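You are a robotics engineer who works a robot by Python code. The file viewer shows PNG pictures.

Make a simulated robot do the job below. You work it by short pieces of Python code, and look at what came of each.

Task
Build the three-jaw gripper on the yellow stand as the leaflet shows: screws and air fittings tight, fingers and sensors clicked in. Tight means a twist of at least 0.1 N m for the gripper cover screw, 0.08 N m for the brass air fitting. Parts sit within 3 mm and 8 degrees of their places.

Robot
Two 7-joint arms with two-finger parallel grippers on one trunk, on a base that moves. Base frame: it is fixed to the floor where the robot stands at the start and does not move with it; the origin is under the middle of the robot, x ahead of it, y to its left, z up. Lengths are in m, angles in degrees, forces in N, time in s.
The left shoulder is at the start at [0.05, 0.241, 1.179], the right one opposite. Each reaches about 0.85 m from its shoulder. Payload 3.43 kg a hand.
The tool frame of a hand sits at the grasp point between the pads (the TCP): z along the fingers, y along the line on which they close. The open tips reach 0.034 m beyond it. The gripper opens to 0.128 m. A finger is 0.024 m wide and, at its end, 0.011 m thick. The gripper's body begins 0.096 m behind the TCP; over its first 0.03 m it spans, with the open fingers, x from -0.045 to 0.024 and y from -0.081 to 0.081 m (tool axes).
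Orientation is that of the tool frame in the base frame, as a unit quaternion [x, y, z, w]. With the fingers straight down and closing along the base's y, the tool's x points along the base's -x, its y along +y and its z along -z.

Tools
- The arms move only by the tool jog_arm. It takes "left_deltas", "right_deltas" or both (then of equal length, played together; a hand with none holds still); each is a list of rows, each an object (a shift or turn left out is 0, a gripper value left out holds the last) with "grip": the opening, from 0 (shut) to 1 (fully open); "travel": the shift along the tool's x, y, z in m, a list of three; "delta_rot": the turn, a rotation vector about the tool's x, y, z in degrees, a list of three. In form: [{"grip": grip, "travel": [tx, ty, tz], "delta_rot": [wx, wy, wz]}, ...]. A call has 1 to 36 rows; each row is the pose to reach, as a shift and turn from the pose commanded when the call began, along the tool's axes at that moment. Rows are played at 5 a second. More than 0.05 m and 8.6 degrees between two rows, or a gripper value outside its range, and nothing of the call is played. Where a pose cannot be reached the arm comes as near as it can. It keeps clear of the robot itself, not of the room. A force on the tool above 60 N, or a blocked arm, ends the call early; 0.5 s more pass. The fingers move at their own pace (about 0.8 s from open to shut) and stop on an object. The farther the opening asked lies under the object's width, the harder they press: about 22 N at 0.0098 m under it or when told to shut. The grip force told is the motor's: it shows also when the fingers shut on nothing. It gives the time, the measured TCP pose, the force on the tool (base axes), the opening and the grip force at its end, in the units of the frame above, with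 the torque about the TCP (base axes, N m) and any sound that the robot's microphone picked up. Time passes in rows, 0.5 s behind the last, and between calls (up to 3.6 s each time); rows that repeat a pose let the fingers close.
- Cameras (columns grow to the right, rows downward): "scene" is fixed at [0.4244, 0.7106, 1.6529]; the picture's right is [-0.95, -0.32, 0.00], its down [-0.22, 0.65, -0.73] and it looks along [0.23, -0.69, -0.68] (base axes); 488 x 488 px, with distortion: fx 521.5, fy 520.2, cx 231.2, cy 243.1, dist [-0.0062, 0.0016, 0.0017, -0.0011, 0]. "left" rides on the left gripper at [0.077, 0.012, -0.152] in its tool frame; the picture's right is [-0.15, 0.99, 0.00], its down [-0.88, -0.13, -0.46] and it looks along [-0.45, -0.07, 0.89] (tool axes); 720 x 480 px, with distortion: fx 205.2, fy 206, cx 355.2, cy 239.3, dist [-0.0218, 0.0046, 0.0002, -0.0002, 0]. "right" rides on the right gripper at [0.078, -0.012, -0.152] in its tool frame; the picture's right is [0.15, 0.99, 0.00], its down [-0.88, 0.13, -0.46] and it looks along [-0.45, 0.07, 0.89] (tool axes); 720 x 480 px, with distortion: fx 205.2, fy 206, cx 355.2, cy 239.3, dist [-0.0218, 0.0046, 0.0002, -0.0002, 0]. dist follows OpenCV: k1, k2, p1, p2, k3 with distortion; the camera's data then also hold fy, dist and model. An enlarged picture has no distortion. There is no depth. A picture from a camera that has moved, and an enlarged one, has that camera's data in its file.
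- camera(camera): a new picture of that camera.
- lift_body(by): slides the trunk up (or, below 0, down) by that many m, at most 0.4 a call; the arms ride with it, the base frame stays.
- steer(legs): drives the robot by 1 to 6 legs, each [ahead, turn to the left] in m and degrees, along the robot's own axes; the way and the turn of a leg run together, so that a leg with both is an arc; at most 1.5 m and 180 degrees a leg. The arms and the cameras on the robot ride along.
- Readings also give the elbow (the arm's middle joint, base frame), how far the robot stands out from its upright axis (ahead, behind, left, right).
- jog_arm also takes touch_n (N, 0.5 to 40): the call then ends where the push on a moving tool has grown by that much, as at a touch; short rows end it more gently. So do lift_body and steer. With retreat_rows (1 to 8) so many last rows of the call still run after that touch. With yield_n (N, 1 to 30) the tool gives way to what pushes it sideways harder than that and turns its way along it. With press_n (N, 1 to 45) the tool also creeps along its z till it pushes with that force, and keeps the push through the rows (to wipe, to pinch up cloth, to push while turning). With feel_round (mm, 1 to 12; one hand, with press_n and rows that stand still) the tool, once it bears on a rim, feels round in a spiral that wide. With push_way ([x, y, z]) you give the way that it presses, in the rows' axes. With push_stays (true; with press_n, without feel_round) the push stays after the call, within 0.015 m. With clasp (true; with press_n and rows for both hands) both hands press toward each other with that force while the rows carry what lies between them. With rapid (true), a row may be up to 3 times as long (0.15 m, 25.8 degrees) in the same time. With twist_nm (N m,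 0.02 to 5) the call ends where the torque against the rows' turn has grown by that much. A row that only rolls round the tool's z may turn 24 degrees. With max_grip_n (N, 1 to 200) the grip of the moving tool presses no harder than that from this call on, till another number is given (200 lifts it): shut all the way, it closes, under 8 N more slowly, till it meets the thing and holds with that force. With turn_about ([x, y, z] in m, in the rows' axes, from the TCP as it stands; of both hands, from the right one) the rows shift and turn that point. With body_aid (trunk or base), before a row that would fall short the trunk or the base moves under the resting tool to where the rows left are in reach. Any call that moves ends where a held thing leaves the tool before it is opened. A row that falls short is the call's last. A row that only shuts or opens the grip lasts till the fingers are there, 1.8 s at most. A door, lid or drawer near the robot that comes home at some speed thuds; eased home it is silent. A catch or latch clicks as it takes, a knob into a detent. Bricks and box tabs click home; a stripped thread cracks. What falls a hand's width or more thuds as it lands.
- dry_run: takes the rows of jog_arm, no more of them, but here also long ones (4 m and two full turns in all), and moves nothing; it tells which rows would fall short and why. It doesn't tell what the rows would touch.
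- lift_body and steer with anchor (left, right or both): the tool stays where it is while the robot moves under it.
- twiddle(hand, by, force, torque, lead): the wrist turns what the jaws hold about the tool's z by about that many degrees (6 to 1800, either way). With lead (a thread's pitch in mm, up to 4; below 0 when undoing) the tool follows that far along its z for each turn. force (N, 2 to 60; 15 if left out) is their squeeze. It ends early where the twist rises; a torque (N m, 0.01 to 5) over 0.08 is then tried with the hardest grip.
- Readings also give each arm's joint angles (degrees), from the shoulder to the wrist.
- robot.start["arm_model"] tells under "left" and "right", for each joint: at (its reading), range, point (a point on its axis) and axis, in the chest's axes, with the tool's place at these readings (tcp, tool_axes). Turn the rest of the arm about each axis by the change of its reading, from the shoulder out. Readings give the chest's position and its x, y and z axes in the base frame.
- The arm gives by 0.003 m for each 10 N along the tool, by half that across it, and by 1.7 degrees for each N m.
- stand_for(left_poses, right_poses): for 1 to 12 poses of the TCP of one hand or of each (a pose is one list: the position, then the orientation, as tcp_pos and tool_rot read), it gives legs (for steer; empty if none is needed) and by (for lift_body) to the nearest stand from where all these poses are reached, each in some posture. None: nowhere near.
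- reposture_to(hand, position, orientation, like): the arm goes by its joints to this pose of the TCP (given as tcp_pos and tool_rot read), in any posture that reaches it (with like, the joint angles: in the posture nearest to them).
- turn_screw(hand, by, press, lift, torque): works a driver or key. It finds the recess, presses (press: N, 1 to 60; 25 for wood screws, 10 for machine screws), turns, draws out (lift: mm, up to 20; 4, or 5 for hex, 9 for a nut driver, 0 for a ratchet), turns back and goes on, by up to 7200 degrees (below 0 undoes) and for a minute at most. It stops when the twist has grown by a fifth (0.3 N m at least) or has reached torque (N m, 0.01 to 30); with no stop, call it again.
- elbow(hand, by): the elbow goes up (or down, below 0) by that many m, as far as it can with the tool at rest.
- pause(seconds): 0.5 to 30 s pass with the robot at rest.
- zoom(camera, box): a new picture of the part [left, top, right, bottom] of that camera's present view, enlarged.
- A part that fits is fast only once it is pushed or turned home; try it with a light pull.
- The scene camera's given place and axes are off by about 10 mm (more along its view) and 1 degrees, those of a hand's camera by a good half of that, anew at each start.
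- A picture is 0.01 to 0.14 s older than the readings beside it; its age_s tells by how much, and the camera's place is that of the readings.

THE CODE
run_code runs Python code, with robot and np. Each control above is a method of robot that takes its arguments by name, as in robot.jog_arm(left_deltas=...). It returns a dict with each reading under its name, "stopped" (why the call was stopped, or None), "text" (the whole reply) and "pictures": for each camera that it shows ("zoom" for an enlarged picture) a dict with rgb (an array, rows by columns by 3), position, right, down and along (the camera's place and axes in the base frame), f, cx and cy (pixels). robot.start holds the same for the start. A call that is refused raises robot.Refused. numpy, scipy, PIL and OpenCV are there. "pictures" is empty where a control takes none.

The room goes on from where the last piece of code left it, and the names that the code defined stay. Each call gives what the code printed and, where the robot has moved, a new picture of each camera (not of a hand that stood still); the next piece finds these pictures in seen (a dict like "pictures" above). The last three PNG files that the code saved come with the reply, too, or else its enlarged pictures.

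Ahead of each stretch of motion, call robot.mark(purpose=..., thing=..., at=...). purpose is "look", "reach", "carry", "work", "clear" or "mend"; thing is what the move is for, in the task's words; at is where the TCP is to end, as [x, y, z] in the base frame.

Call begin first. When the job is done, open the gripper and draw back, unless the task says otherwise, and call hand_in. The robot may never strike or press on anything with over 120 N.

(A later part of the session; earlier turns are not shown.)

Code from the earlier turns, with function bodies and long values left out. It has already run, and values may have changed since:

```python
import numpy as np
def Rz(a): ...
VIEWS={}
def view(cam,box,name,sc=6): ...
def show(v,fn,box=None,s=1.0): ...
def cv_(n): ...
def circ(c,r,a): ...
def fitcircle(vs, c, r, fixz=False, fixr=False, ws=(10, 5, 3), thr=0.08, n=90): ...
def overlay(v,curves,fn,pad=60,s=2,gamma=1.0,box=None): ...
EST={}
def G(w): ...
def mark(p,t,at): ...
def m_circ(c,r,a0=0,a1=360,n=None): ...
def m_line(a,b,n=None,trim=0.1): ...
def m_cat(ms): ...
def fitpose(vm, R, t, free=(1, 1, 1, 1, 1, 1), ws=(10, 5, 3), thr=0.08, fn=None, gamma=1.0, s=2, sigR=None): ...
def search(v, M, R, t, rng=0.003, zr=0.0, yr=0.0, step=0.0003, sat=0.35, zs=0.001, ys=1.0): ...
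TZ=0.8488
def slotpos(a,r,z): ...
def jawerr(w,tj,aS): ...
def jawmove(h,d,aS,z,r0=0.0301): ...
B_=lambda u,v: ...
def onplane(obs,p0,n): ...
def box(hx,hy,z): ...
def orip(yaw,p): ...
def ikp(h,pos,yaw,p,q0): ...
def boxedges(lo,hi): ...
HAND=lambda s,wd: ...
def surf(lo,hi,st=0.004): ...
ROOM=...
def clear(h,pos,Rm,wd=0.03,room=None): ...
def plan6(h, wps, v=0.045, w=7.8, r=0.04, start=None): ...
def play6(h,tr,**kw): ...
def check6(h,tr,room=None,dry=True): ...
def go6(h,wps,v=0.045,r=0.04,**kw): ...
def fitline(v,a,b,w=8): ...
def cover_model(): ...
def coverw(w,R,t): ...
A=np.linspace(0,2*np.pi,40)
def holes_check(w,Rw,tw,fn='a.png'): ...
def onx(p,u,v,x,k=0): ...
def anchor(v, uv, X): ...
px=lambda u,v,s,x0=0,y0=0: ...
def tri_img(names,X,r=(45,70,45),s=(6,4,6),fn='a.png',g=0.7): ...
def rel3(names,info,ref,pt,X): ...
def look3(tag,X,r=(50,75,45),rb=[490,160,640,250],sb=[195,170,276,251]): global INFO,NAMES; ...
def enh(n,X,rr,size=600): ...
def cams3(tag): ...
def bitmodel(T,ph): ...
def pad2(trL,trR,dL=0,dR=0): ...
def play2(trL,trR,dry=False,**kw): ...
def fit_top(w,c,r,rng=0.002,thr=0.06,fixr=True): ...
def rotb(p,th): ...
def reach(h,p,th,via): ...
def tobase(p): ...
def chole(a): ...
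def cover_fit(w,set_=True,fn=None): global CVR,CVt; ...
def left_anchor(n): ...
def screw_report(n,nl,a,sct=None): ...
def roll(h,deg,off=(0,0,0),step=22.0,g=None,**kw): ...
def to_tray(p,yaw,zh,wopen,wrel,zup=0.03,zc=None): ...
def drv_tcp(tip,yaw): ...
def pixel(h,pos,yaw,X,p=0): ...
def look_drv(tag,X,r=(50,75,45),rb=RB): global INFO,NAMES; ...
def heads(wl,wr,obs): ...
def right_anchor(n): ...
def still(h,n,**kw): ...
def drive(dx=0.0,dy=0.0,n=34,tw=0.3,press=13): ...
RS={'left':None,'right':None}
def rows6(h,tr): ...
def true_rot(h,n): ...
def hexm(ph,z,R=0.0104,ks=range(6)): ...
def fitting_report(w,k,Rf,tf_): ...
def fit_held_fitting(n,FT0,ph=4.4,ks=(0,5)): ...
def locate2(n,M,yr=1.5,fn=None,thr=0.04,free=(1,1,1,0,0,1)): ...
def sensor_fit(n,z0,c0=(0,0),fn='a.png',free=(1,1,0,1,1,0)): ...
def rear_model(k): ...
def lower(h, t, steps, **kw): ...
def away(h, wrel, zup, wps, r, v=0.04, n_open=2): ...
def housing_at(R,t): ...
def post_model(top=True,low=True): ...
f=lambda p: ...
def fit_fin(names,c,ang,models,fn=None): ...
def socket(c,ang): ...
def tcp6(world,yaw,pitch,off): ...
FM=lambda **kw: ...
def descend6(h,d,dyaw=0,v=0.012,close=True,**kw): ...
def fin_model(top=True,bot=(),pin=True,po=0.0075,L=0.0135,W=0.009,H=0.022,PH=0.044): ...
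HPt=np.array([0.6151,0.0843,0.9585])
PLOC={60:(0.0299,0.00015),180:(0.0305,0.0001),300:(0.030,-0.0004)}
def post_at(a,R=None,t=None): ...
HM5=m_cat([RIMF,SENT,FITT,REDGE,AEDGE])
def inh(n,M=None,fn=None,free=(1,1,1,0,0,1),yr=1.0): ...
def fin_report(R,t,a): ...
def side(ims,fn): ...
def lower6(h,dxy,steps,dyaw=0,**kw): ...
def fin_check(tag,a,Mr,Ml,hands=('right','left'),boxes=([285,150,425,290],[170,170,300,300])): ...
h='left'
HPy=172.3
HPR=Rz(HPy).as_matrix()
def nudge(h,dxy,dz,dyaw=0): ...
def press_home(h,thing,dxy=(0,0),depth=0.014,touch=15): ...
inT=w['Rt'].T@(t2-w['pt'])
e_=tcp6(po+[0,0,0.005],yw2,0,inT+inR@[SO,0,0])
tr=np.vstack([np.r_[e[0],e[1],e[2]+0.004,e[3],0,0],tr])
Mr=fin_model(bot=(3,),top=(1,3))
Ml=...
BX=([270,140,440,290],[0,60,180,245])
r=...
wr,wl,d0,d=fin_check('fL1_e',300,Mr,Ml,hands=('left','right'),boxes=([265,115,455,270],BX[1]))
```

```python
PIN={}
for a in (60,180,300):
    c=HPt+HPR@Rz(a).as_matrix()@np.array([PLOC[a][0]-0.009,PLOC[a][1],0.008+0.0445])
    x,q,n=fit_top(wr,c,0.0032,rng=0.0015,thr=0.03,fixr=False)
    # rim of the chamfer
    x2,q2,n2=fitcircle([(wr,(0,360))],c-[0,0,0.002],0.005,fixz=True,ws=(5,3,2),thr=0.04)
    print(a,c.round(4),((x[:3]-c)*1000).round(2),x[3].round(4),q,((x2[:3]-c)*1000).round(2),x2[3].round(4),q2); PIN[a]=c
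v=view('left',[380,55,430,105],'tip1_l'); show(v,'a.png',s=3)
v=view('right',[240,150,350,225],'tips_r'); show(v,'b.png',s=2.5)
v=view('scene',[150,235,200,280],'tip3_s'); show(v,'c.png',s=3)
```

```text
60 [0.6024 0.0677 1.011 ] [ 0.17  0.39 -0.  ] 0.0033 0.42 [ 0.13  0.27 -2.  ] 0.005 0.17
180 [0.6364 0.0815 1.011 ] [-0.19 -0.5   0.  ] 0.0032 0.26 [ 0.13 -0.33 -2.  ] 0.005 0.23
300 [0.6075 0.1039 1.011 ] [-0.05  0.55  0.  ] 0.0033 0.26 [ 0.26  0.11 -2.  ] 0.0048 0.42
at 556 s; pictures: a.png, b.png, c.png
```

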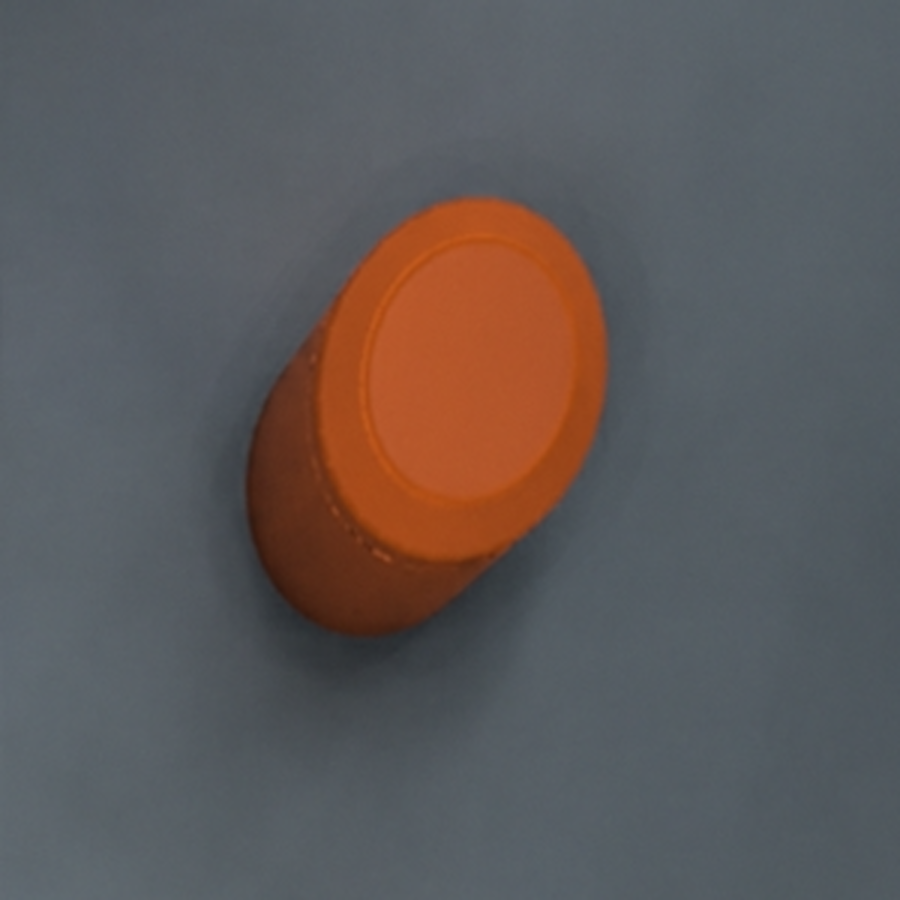

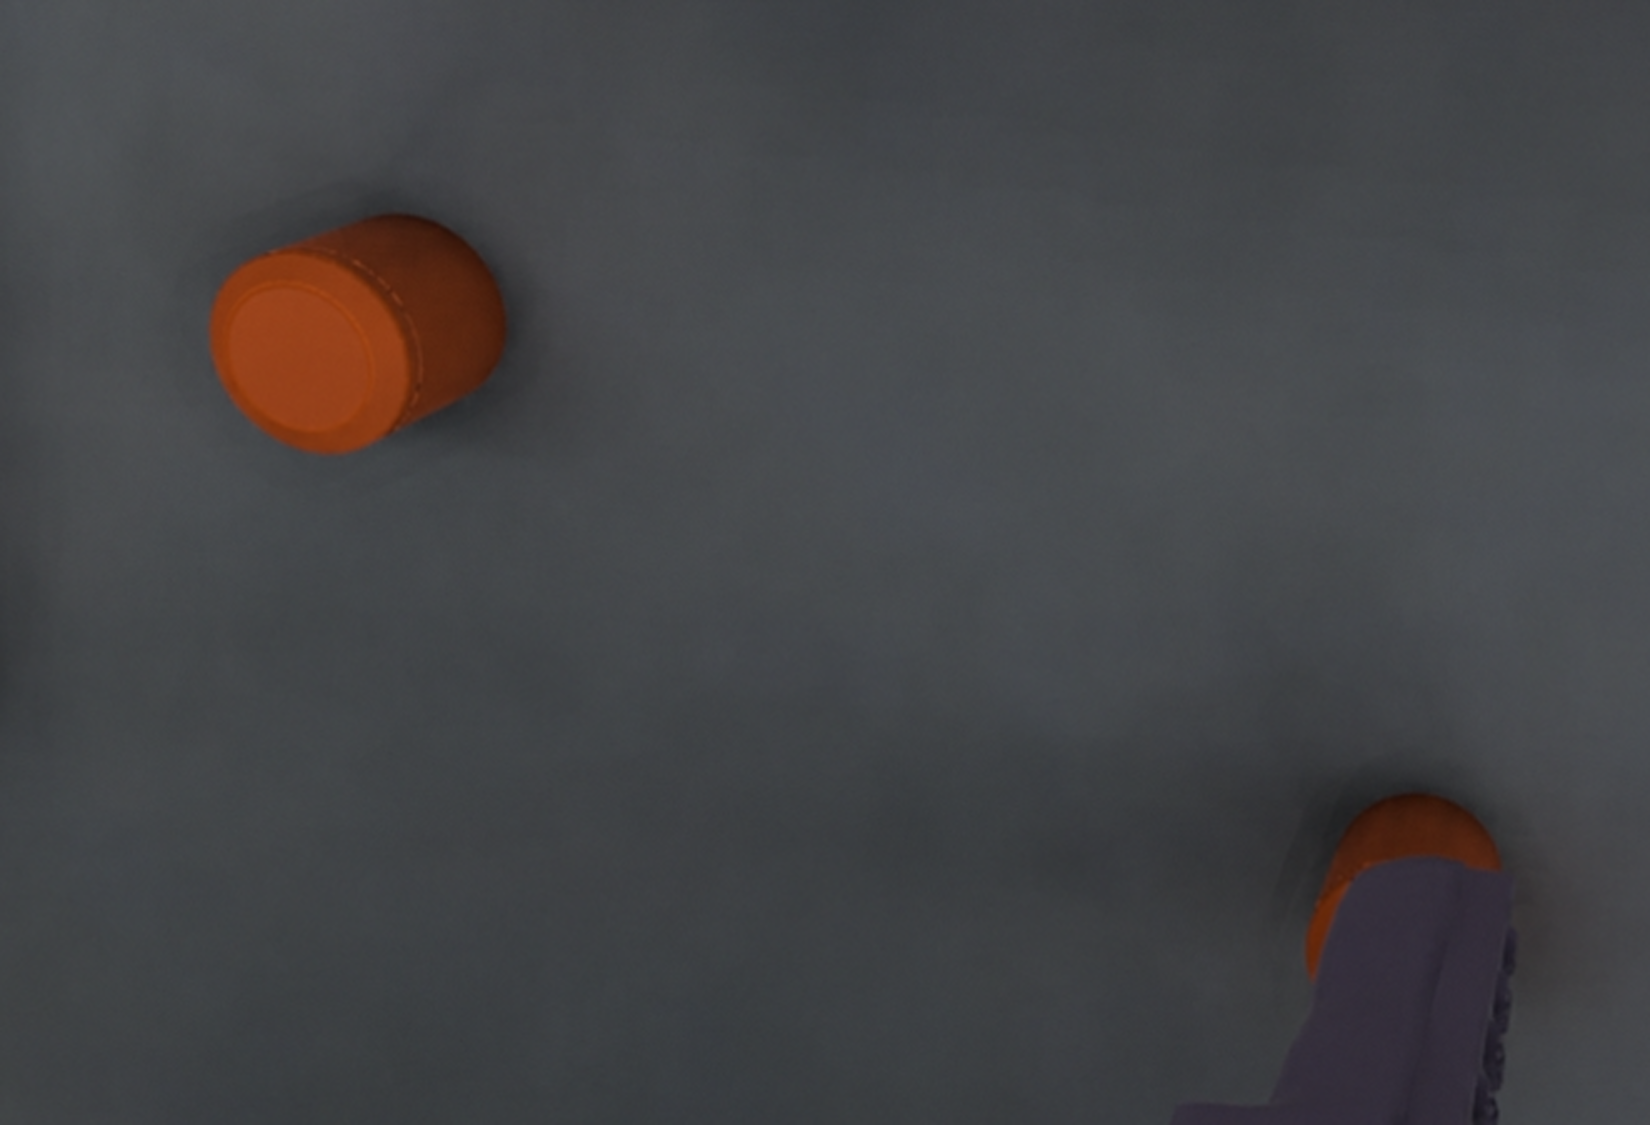

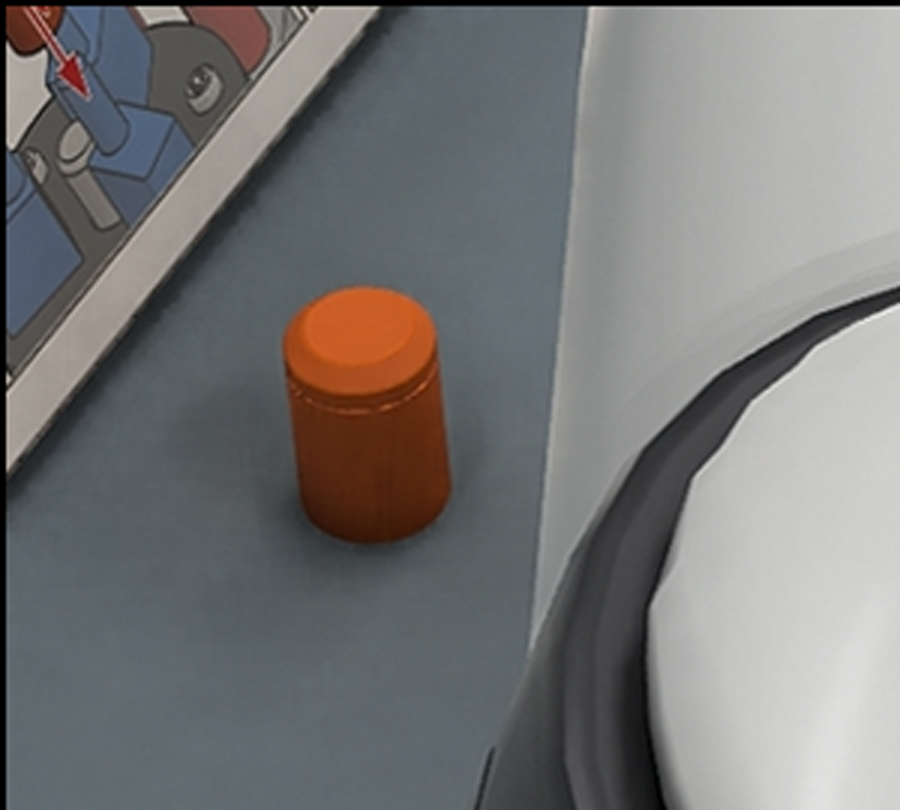

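```python
def tipM(az,R=0.009,Hc=0.0255,H=0.028,Rt=0.0065,span=80,top=True):
    # az: bearing (deg) of the camera as seen from the tip
    ms=[m_circ((0,0,0),R,az-span,az+span,n=30),m_circ((0,0,Hc),R,n=48)]
    if top: ms.append(m_circ((0,0,H),Rt,n=24))
    return m_cat(ms)
for n,c in (('tip1_l',(0.5825,-0.0302)),('tips_r',(0.5825,-0.0302)),('tip3_s',(0.8012,-0.0015))):
    v=cv_(n); az=np.degrees(np.arctan2(*(v['position'][:2]-np.array(c))[::-1]))
    M=tipM(az); R,t,s=search(v,M,np.eye(3),np.r_[c,TZ],rng=0.003,step=0.0003)
    xb,q,k=fitcircle([(v,(az-85,az+85))],t,0.009,fixz=True,ws=(4,3,2),thr=0.04)
    print(n,'base',xb.round(4),q)
    for Hc in (0.024,0.025,0.026,0.027):
        x,q,k=fitcircle([(v,(az+95,az+265))],t+[0,0,Hc],xb[3],fixz=True,fixr=True,ws=(5,3,2),thr=0.04); print('   ',Hc,((x[:2]-xb[:2])*1000).round(2),q)
    overlay(v,[M[0]+t],{'tip1_l':'a.png','tips_r':'b.png','tip3_s':'c.png'}[n],s=5,pad=20)
```

```text
tip1_l base [ 0.5818 -0.0309  0.8488  0.009 ] 0.04
    0.024 [-0.14 -0.23] 0.04
    0.025 [0.03 0.05] 0.09
    0.026 [0.2  0.33] 0.13
    0.027 [0.37 0.6 ] 0.17
tips_r base [ 0.5818 -0.0299  0.8488  0.0089] 0.07
    0.024 [-0.17  0.43] 0.07
    0.025 [ 0.02 -0.06] 0.05
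    0.026 [ 0.21 -0.55] 0.06
    0.027 [ 0.4  -1.04] 0.09
tip3_s base [ 0.8015 -0.0016  0.8488  0.0089] 0.05
    0.024 [ 0.5  -1.05] 0.07
    0.025 [ 0.02 -0.12] 0.08
    0.026 [-0.47  0.8 ] 0.08
    0.027 [-0.96  1.73] 0.08
at 556 s; pictures: a.png, b.png, c.png
```

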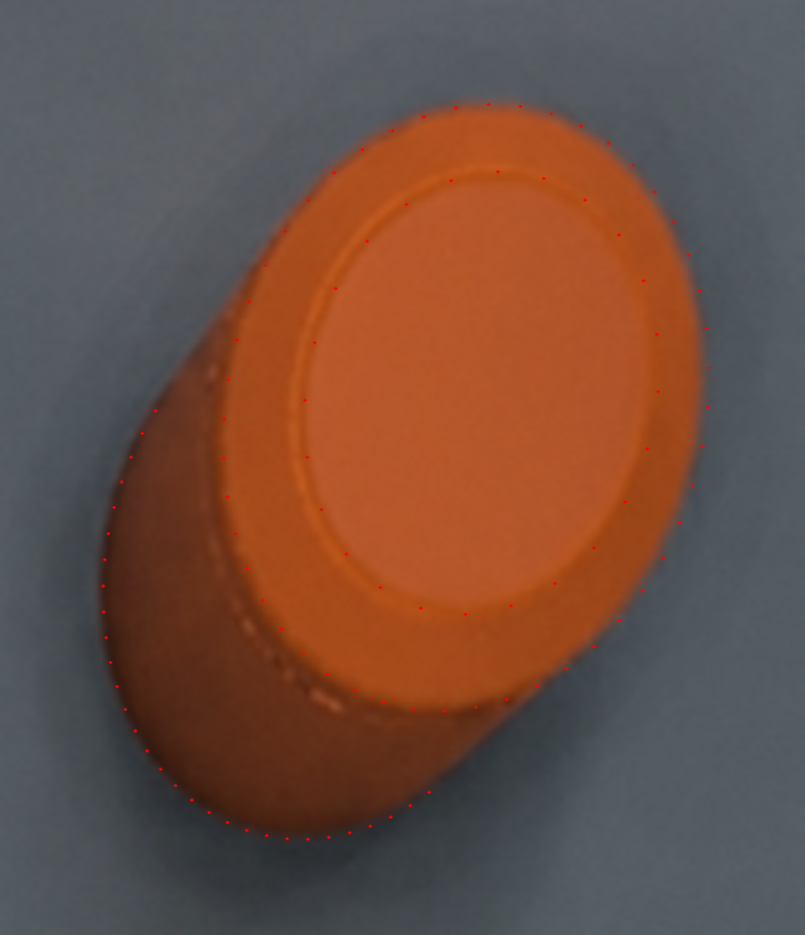

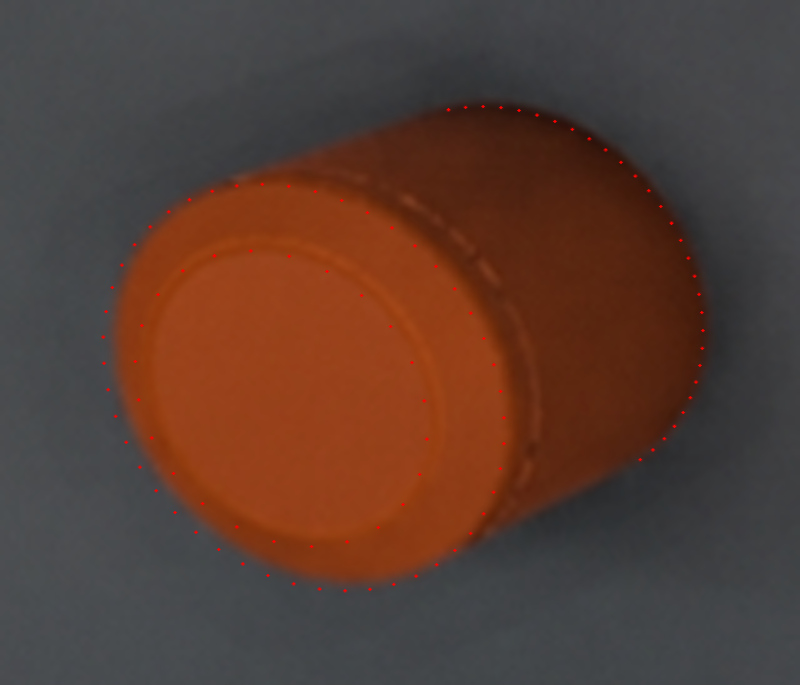

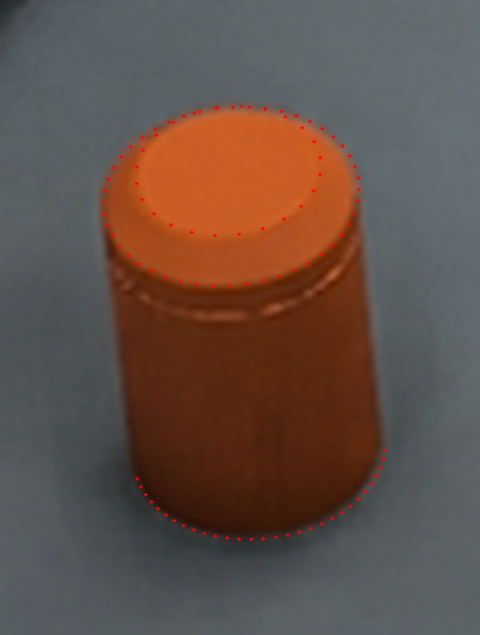

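```python
def tipM(az,R=0.00895,Hc=0.025,H=0.0275,Rt=0.0065,span=80,top=True,arc=None):
    ms=[m_circ((0,0,0),R,az-span,az+span,n=30)]
    if arc is None: ms.append(m_circ((0,0,Hc),R,n=48))
    else: ms+= [m_circ((0,0,Hc),R,az+180-arc,az+180+arc,n=30),m_circ((0,0,Hc),R,az-arc,az+arc,n=20)]
    if top: ms.append(m_circ((0,0,H),Rt,n=24))
    return m_cat(ms)
EST['left'][3]=112.4
trL=away('left',0.025,0.068,[(0.615,0.20,1.135,125,0.05),(0.63,0.32,1.14,140,0.07)],r=[0.012,0.05])
true_rot('right','tips_r'); EST['right'][:3]=cv_('tips_r')['pt']
TP={1:(0.5820,-0.0302),2:(0.5244,-0.1267),3:(0.8013,-0.0015)}
p=TP[2]
trR=plan6('right',[(p[0],p[1],0.955,-187.5,G(0.034),0),(p[0],p[1],0.916,-187.5,G(0.034),0)],r=0.03,v=0.03)
check6('left',trL,dry=False)
a,b=pad2(trL[2:],trR)
play2(a,b,dry=True)
print(a[:,:4].round(3).tolist())
print(robot.dry_run(right_deltas=rows6('right',np.array([[p[0],p[1],0.888,-187.5,0.2,0]])))['text'])
```

```text
right start rot: yaw -187.7 tilt [-0.08  0.03]
14 rows, clearance {'red': 27, 'bar': 138, 'green': 63, 'block': 138}
12 rows every row is in reach
[[0.604, 0.113, 1.023, 112.4], [0.604, 0.113, 1.049, 112.4], [0.605, 0.123, 1.084, 113.878], [0.609, 0.155, 1.105, 118.476], [0.613, 0.188, 1.123, 123.178], [0.618, 0.225, 1.134, 128.018], [0.623, 0.262, 1.138, 132.795], [0.626, 0.289, 1.139, 136.113], [0.628, 0.306, 1.139, 138.246], [0.629, 0.315, 1.14, 139.384], [0.63, 0.319, 1.14, 139.858], [0.63, 0.32, 1.14, 140.0]]
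every row is in reach
at 556 s; pictures: scene
```

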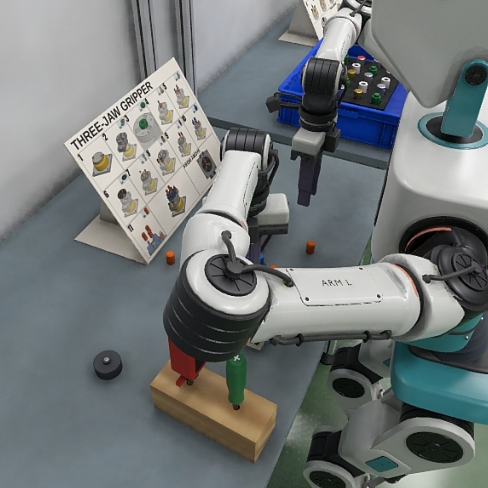

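```python
mark('clear','blue finger',(0.63,0.32,1.14))
r=play6('left',trL[:2])
mark('reach','orange tip',(p[0],p[1],0.916))
r=play2(a,b); RS['right']=None
h='right'
def tip_fit(n,c,z=TZ,fn='a.png',free=(1,1,0,0,0,0),rng=0.003,**kw):
    v=cv_(n); az=np.degrees(np.arctan2(*(v['position'][:2]-np.array(c[:2]))[::-1]))
    M=tipM(az,**kw); R,t,s=search(v,M,np.eye(3),np.r_[c[:2],z],rng=rng,step=0.0003)
    R,t,q=fitpose([(v,M)],R,t,free=free,ws=(4,3),thr=0.035)
    overlay(v,[M[0]@R.T+t],fn,s=4,pad=60,gamma=0.8)
    print(n,'tip at',t.round(4),'from tcp',((t-v['pt'])*1000).round(2),'lean',np.degrees(R[:2,2]).round(2),q); return v,R,t
view('right',[295,170,415,265],'t2_a')
v,R,t=tip_fit('t2_a',p)
```

```text
t 556.6 | stopped: None
  left tcp [0.604, 0.1118, 1.008] yaw 112.43 tilt [-0.16 -0.03] est [  0.6035   0.1133   1.0093 112.4   ] F [0.2, -1.4, 0.5] T [0.0, -0.02, -0.03] w 0.0255 gf 0.1 q [115.9, 42.2, -101.9, 125.8, -71.0, 83.7, 14.7]
  >> left joints allow a turn about the tool's z of: [190.0, -180.0]
t 559.3 | stopped: None
  left tcp [0.6305, 0.32, 1.1391] yaw 140.12 tilt [ 0.18 -0.19] est [  0.63   0.32   1.14 140.  ] F [0.1, 0.0, -0.2] T [0.0, 0.03, 0.02] w 0.0692 gf 0.1 q [130.1, 69.6, -97.6, 109.1, -65.8, 113.2, 5.2]
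  right tcp [0.5223, -0.1272, 0.9187] yaw 172.43 tilt [-0.24 -0.1 ] est [   0.5244   -0.1267    0.916  -187.5   ] F [0.3, 0.5, 0.1] T [0.0, 0.01, 0.04] w 0.0335 gf 0.1 q [96.2, 32.6, -99.1, 137.9, -90.7, 82.3, 110.9]
  >> left joints allow a turn about the tool's z of: [170.0, -170.0]
  >> right joints allow a turn about the tool's z of: [60.0, -280.0]
t2_a tip at [ 0.5235 -0.127   0.8488] from tcp [  0.53  -0.04 -69.53] lean [0. 0.] (0.34, 75, 102)
at 559 s; pictures: scene, right, left, a.png
```

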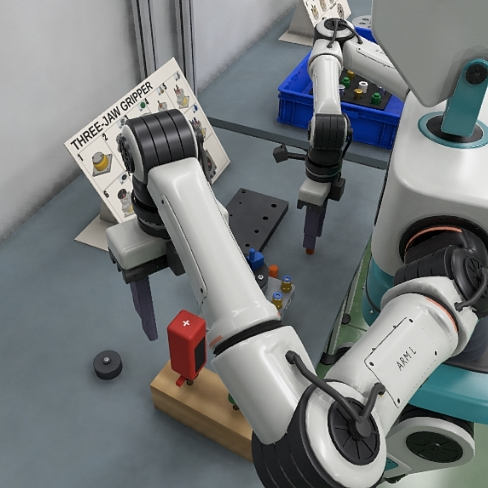

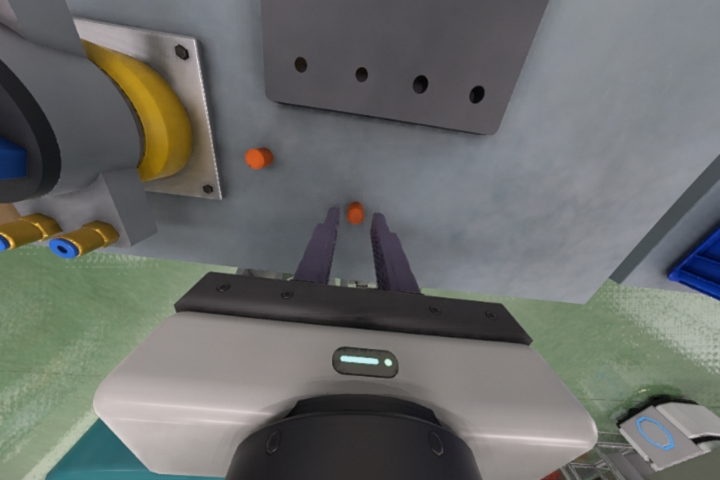

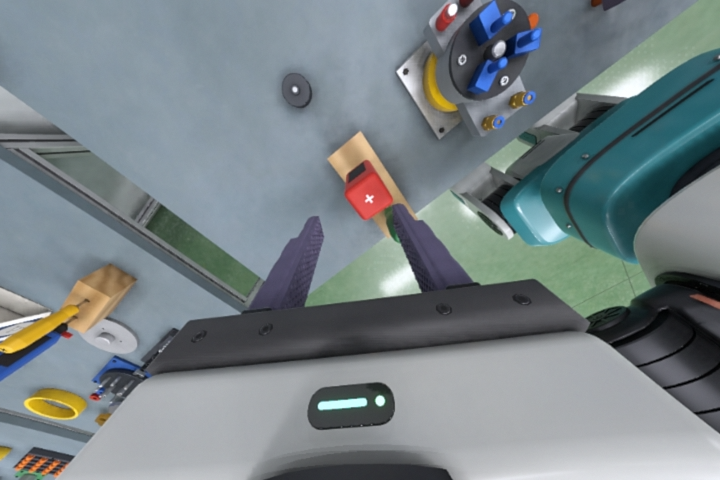

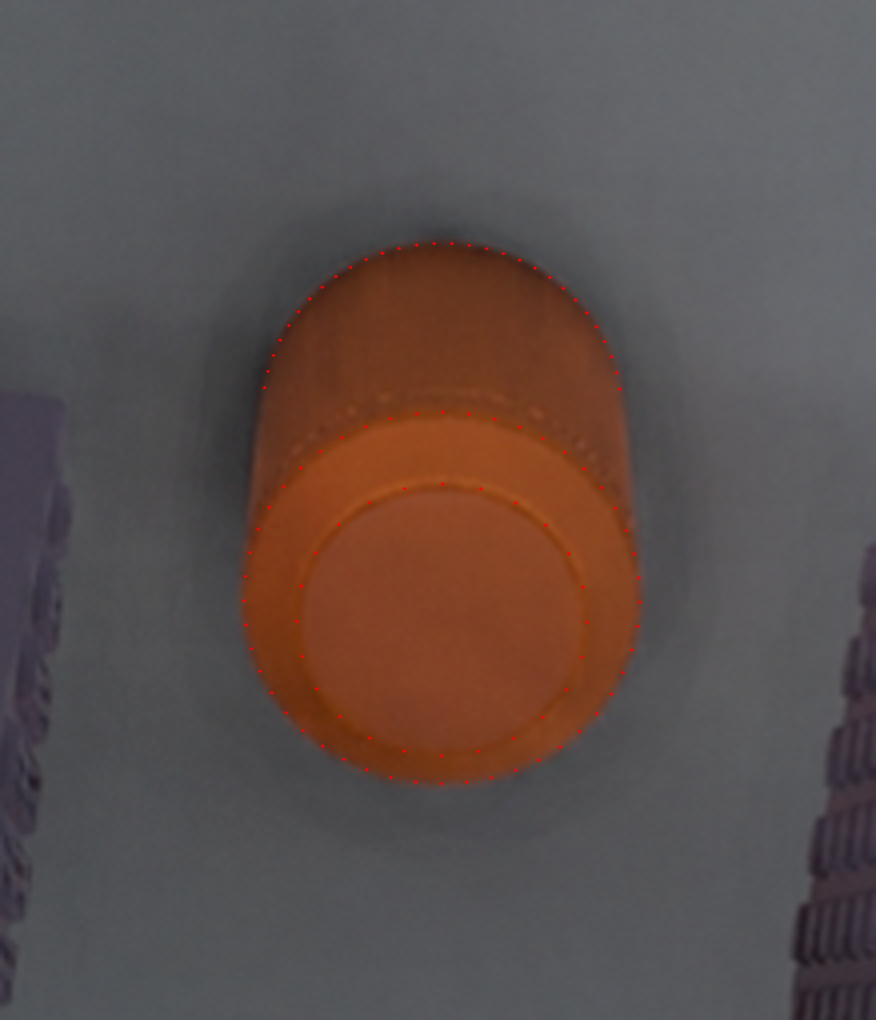

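```python
d=np.array([0.0,0,-0.028])
mark('reach','orange tip',EST[h][:3]+d)
r=descend6(h,d)
view('right',[295,170,415,265],'t2_b')
v,R,t=tip_fit('t2_b',cv_('t2_b')['pt'],span=50,arc=55)
inT=v['Rt'].T@(t-v['pt']); print(inT,v['pt'],EST[h])
v2,R_,t_=tip_fit('t2_b',t,span=50,arc=55,free=(1,1,0,1,1,0),fn='b.png')
view('left',[415,0,560,140],'hs_l2'); wl=inh('hs_l2',fn='c.png')
```

```text
t 560.9 | stopped: None
  right tcp [0.5235, -0.1267, 0.8891] yaw 172.43 tilt [-0.24 -0.1 ] est [   0.5244   -0.1267    0.888  -187.5   ] F [0.6, 0.0, 0.3] T [-0.04, -0.01, 0.0] w 0.0172 gf 21.8 q [92.4, 32.0, -102.9, 136.8, -97.0, 80.6, 111.1]
  >> right joints allow a turn about the tool's z of: [60.0, -280.0]
t2_b tip at [ 0.5224 -0.1257  0.8488] from tcp [ -1.76   0.09 -40.25] lean [0. 0.] (1.07, 71, 104)
[-0.0017  0.      0.0403] [ 0.5241 -0.1258  0.889 ] [   0.5244   -0.1267    0.888  -187.5   ]
t2_b tip at [ 0.5228 -0.1258  0.8488] from tcp [ -1.34   0.04 -40.25] lean [-1.22  0.11] (0.16, 91, 104)
hs_l2 housing at [-0.79  0.4   0.58] yaw 172.40 (0.2, 280, 443)
at 561 s; pictures: scene, right, a.png, b.png, c.png
```

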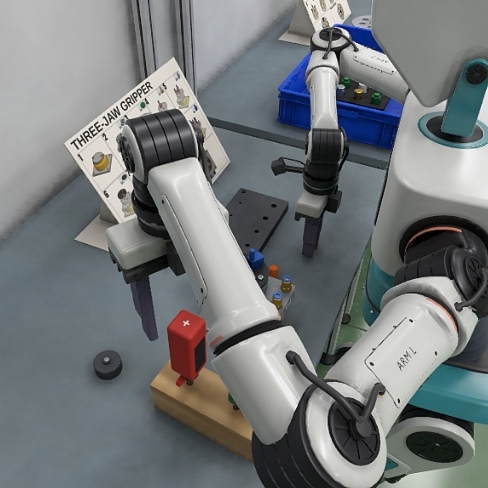

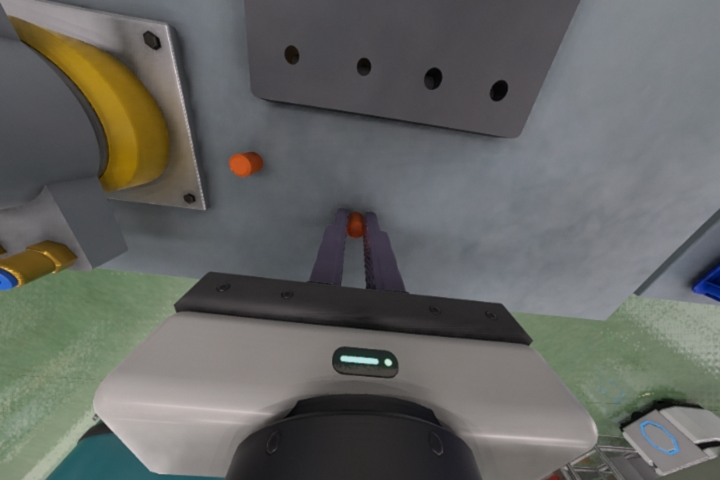

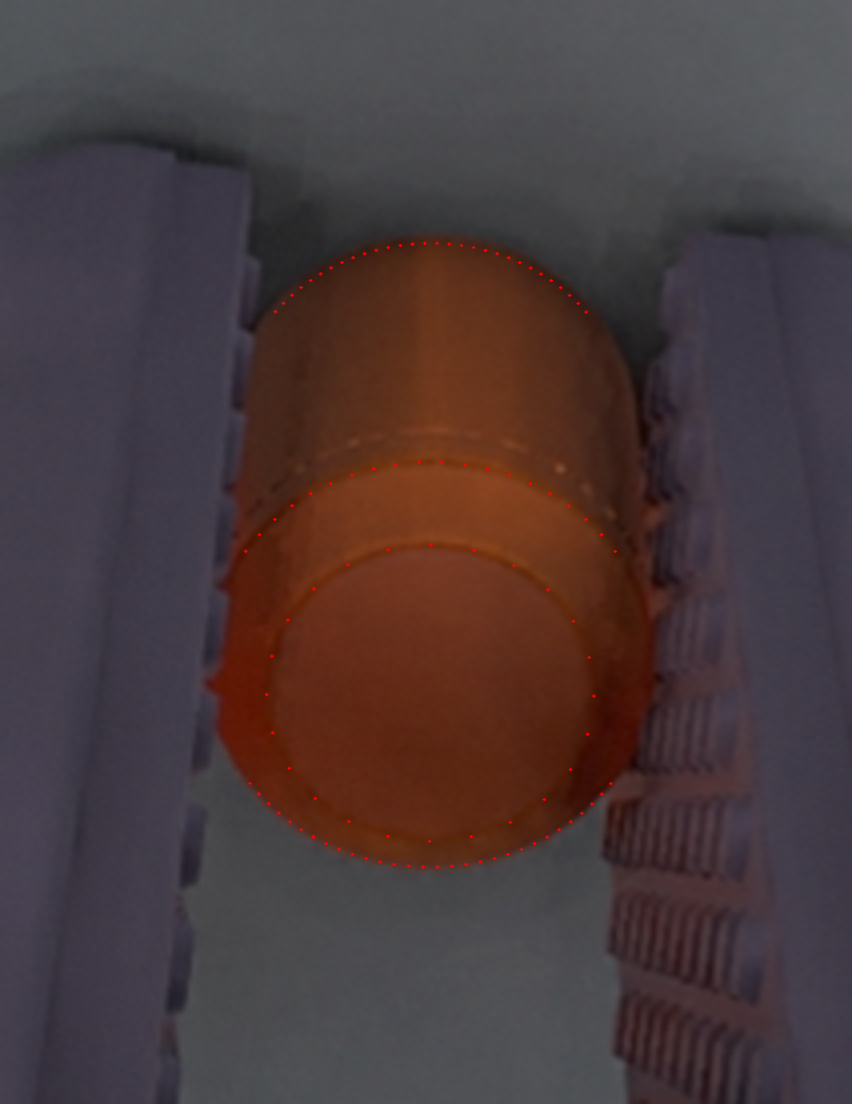

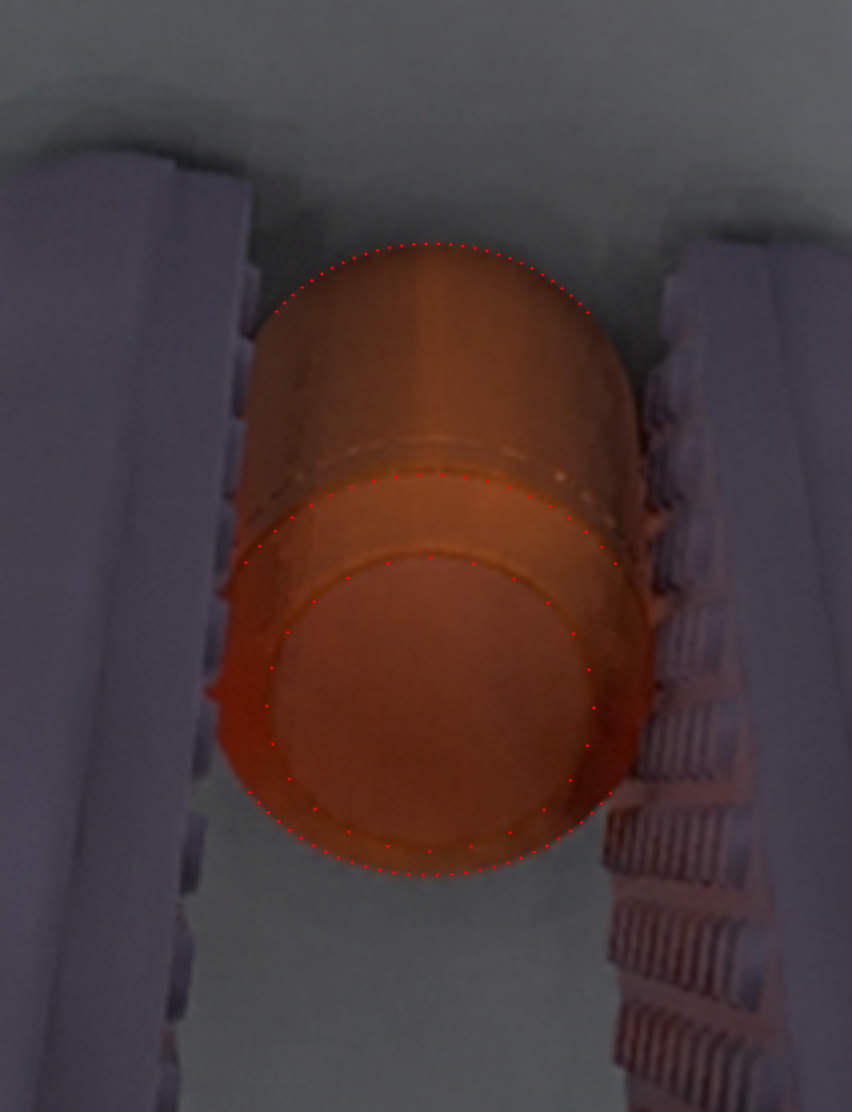

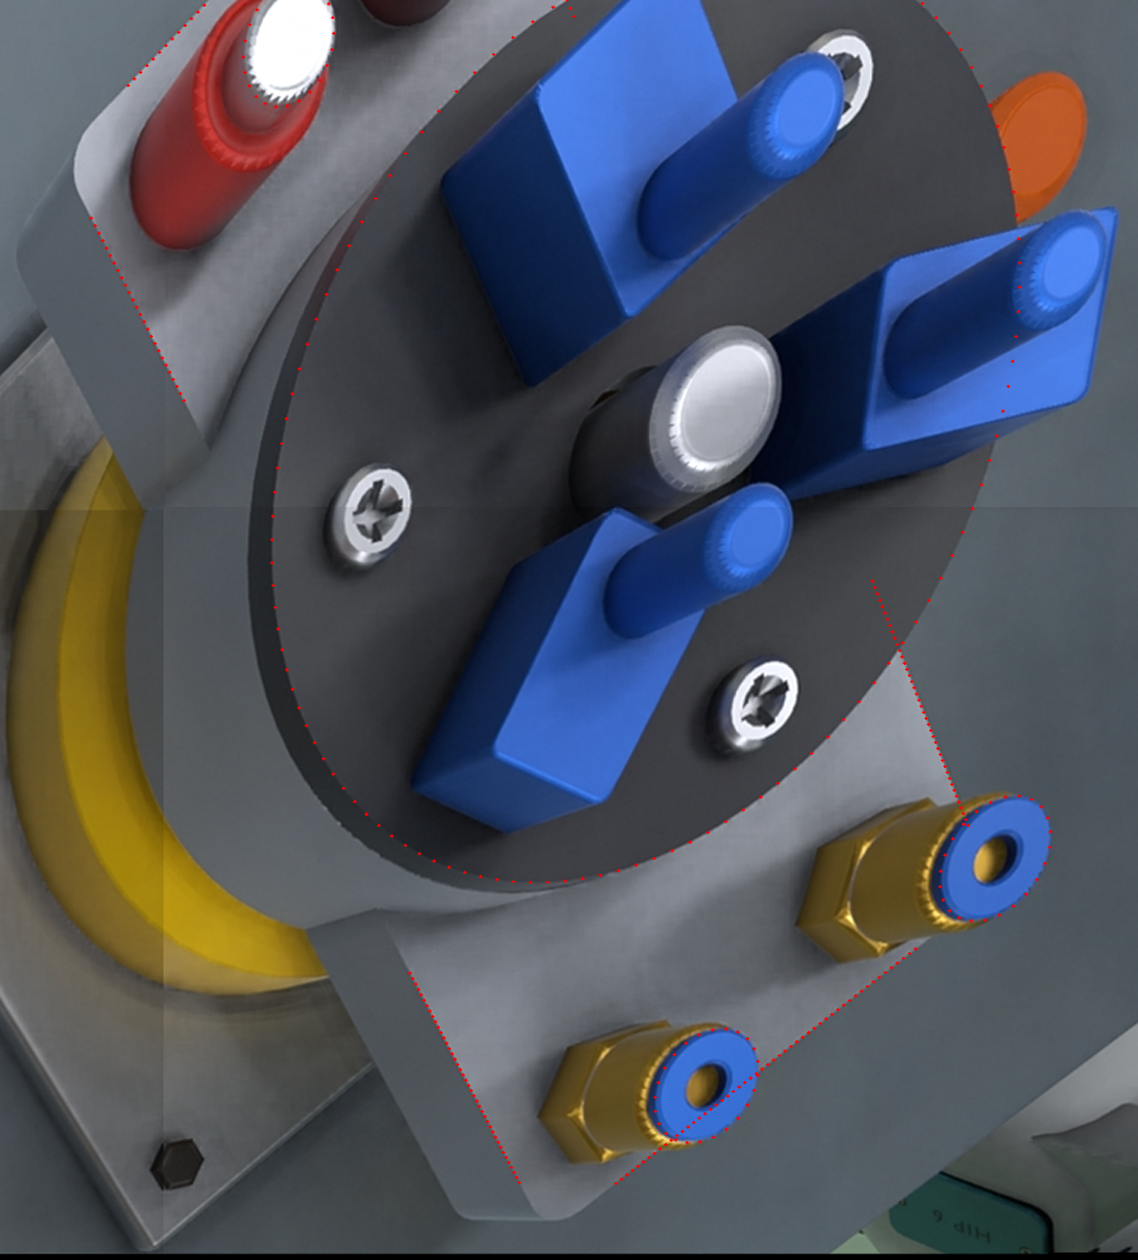

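```python
w1=inh('fL1_e')
for a in (60,180,300):
    c=PIN[a]
    M=m_circ((0,0,0),0.0032,n=30)
    R_p,t_p,q=fitpose([(w1,M),(wl,M)],np.eye(3),c,free=(1,1,1,0,0,0),ws=(5,3,2),thr=0.03)
    print(a,((t_p-c)*1000).round(2),q); PIN[a]=t_p
inT=v2['Rt'].T@(t_-v2['pt']); inR=v2['Rt'].T@R_
e_=tcp6(PIN[300]+[0,0,0.005],-187.5,0,inT); print(e_)
EST[h][:3]=(EST[h][:3]+v2['pt'])/2
e=EST[h]
wps=[(e[0],e[1],e[2]+0.11,e[3],0,0),(0.57,-0.01,1.078,e[3],0,0),(e_[0],e_[1],1.08,e[3],0,0),(e_[0],e_[1],e_[2],e[3],0,0)]
tr=plan6(h,wps,r=[0.05,0.05,0.02],v=0.038); tr=np.vstack([np.r_[e[0],e[1],e[2]+0.004,e[3],0,0],tr])
ROOM3={k:ROOM[k] for k in ('red','green')}; ROOM3['hous']=((0.6151,0.0843),-7.7,(0.048,0.048),(0.85,0.9665)); ROOM3['air']=((0.55,0.093),-7.7,(0.03,0.038),(0.91,0.964))
for a in (60,180,300):
    ROOM3['pin%d'%a]=(tuple(PIN[a][:2]),0,(0.005,0.005),(0.96,1.011))
    ROOM3['fin%d'%a]=(tuple((HPt+HPR@Rz(a).as_matrix()@[0.0287,0,0])[:2]),HPy+a,(0.0135,0.009),(0.96,0.989))
check6(h,tr[:-4],room=ROOM3,dry=False); check6(h,tr); print(tr[:,:3].round(3).tolist())
```

```text
fL1_e housing at [-0.07 -0.26  0.7 ] yaw 172.36 (0.43, 281, 443)
60 [ 0.01  0.06 -0.58] (0.44, 42, 60)
180 [-0.12 -0.44 -0.3 ] (0.35, 48, 60)
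300 [ 0.27 -0.2  -0.07] (0.38, 36, 60)
[0.6091 0.1035 1.0562]
12 rows, clearance {'red': 155, 'green': 183, 'hous': 77, 'air': 80, 'pin60': 34, 'fin60': 55, 'pin180': 37, 'fin180': 57, 'pin300': 34, 'fin300': 56}
16 rows, clearance {'red': 131, 'bar': 166, 'green': 164, 'block': 174}
every row is in reach
[[0.524, -0.126, 0.893], [0.524, -0.126, 0.901], [0.524, -0.126, 0.927], [0.525, -0.125, 0.963], [0.529, -0.114, 0.997], [0.538, -0.09, 1.023], [0.55, -0.062, 1.043], [0.561, -0.032, 1.061], [0.573, -0.0, 1.074], [0.585, 0.034, 1.079], [0.597, 0.068, 1.079], [0.605, 0.092, 1.079], [0.609, 0.103, 1.07], [0.609, 0.104, 1.061], [0.609, 0.104, 1.057], [0.609, 0.104, 1.056]]
at 561 s; pictures: scene
```

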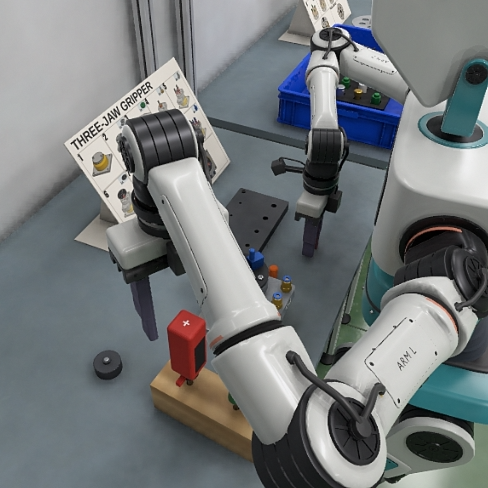

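```python
mark('carry','orange tip',e_)
r=play6(h,tr)
def tip_check(tag,a,boxr=[285,160,425,280],boxl=[415,0,580,140],pins=()):
    view('right',boxr,tag); view('left',boxl,tag+'o')
    Mx=m_cat([HM5]+[m_circ(HPR.T@(PIN[k]-HPt),0.0032,n=20) for k in pins])
    wr=inh(tag,Mx); wl=inh(tag+'o',Mx)
    Rg=wr['Rt']@inR; tg=wr['pt']+wr['Rt']@inT
    print('in-hand: tip - pin',((tg-PIN[a])*1000).round(2),'lean',np.degrees(Rg[:2,2]).round(2))
    az=np.degrees(np.arctan2(*(wr['position'][:2]-tg[:2])[::-1])); Mr=tipM(az,span=50,arc=55)
    R3,t3,q=fitpose([(wr,Mr)],np.eye(3),tg,free=(1,1,0,1,1,0),ws=(5,4,3),thr=0.035)
    print('refit:   tip - pin',((t3-PIN[a])*1000).round(2),'lean',np.degrees(R3[:2,2]).round(2),q)
    azl=np.degrees(np.arctan2(*(wl['position'][:2]-tg[:2])[::-1])); Ml=tipM(azl,span=85)
    pin=np.vstack([circ(PIN[a]-[0,0,0.002],0.005,A),circ(PIN[a]-[0,0,0.022],0.005,A)])
    side([overlay(wr,[Mr[0]@R3.T+t3,pin],None,s=3,gamma=0.7),overlay(wl,[Ml[0]@R3.T+t3,pin],None,s=3,gamma=0.7)],'a.png')
    return wr,wl,R3,t3
wr,wl,R3,t3=tip_check('t2_c',300,pins=(60,180))
show(VIEWS['t2_c'],'b.png',s=1.8)
```

```text
t 564.5 | stopped: None
  right tcp [0.6066, 0.1022, 1.0562] yaw 172.43 tilt [-0.24 -0.1 ] est [   0.6091    0.1035    1.0562 -187.5   ] F [-0.5, 0.7, 0.0] T [-0.01, -0.01, -0.04] w 0.0172 gf 22.0 q [110.7, -10.2, -87.3, 80.7, -69.7, 92.3, 97.8]
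  >> right joints allow a turn about the tool's z of: [80.0, -270.0]
t2_c housing at [-0.03 -0.37  0.32] yaw 172.46 (0.34, 148, 483)
t2_co housing at [-0.82  0.14  1.24] yaw 172.35 (0.26, 303, 483)
in-hand: tip - pin [-1.81 -0.6   4.86] lean [-1.26  0.1 ]
refit:   tip - pin [-1.8  -0.61  4.86] lean [-1.34  0.07] (0.31, 95, 104)
at 565 s; pictures: scene, right, a.png, b.png
```

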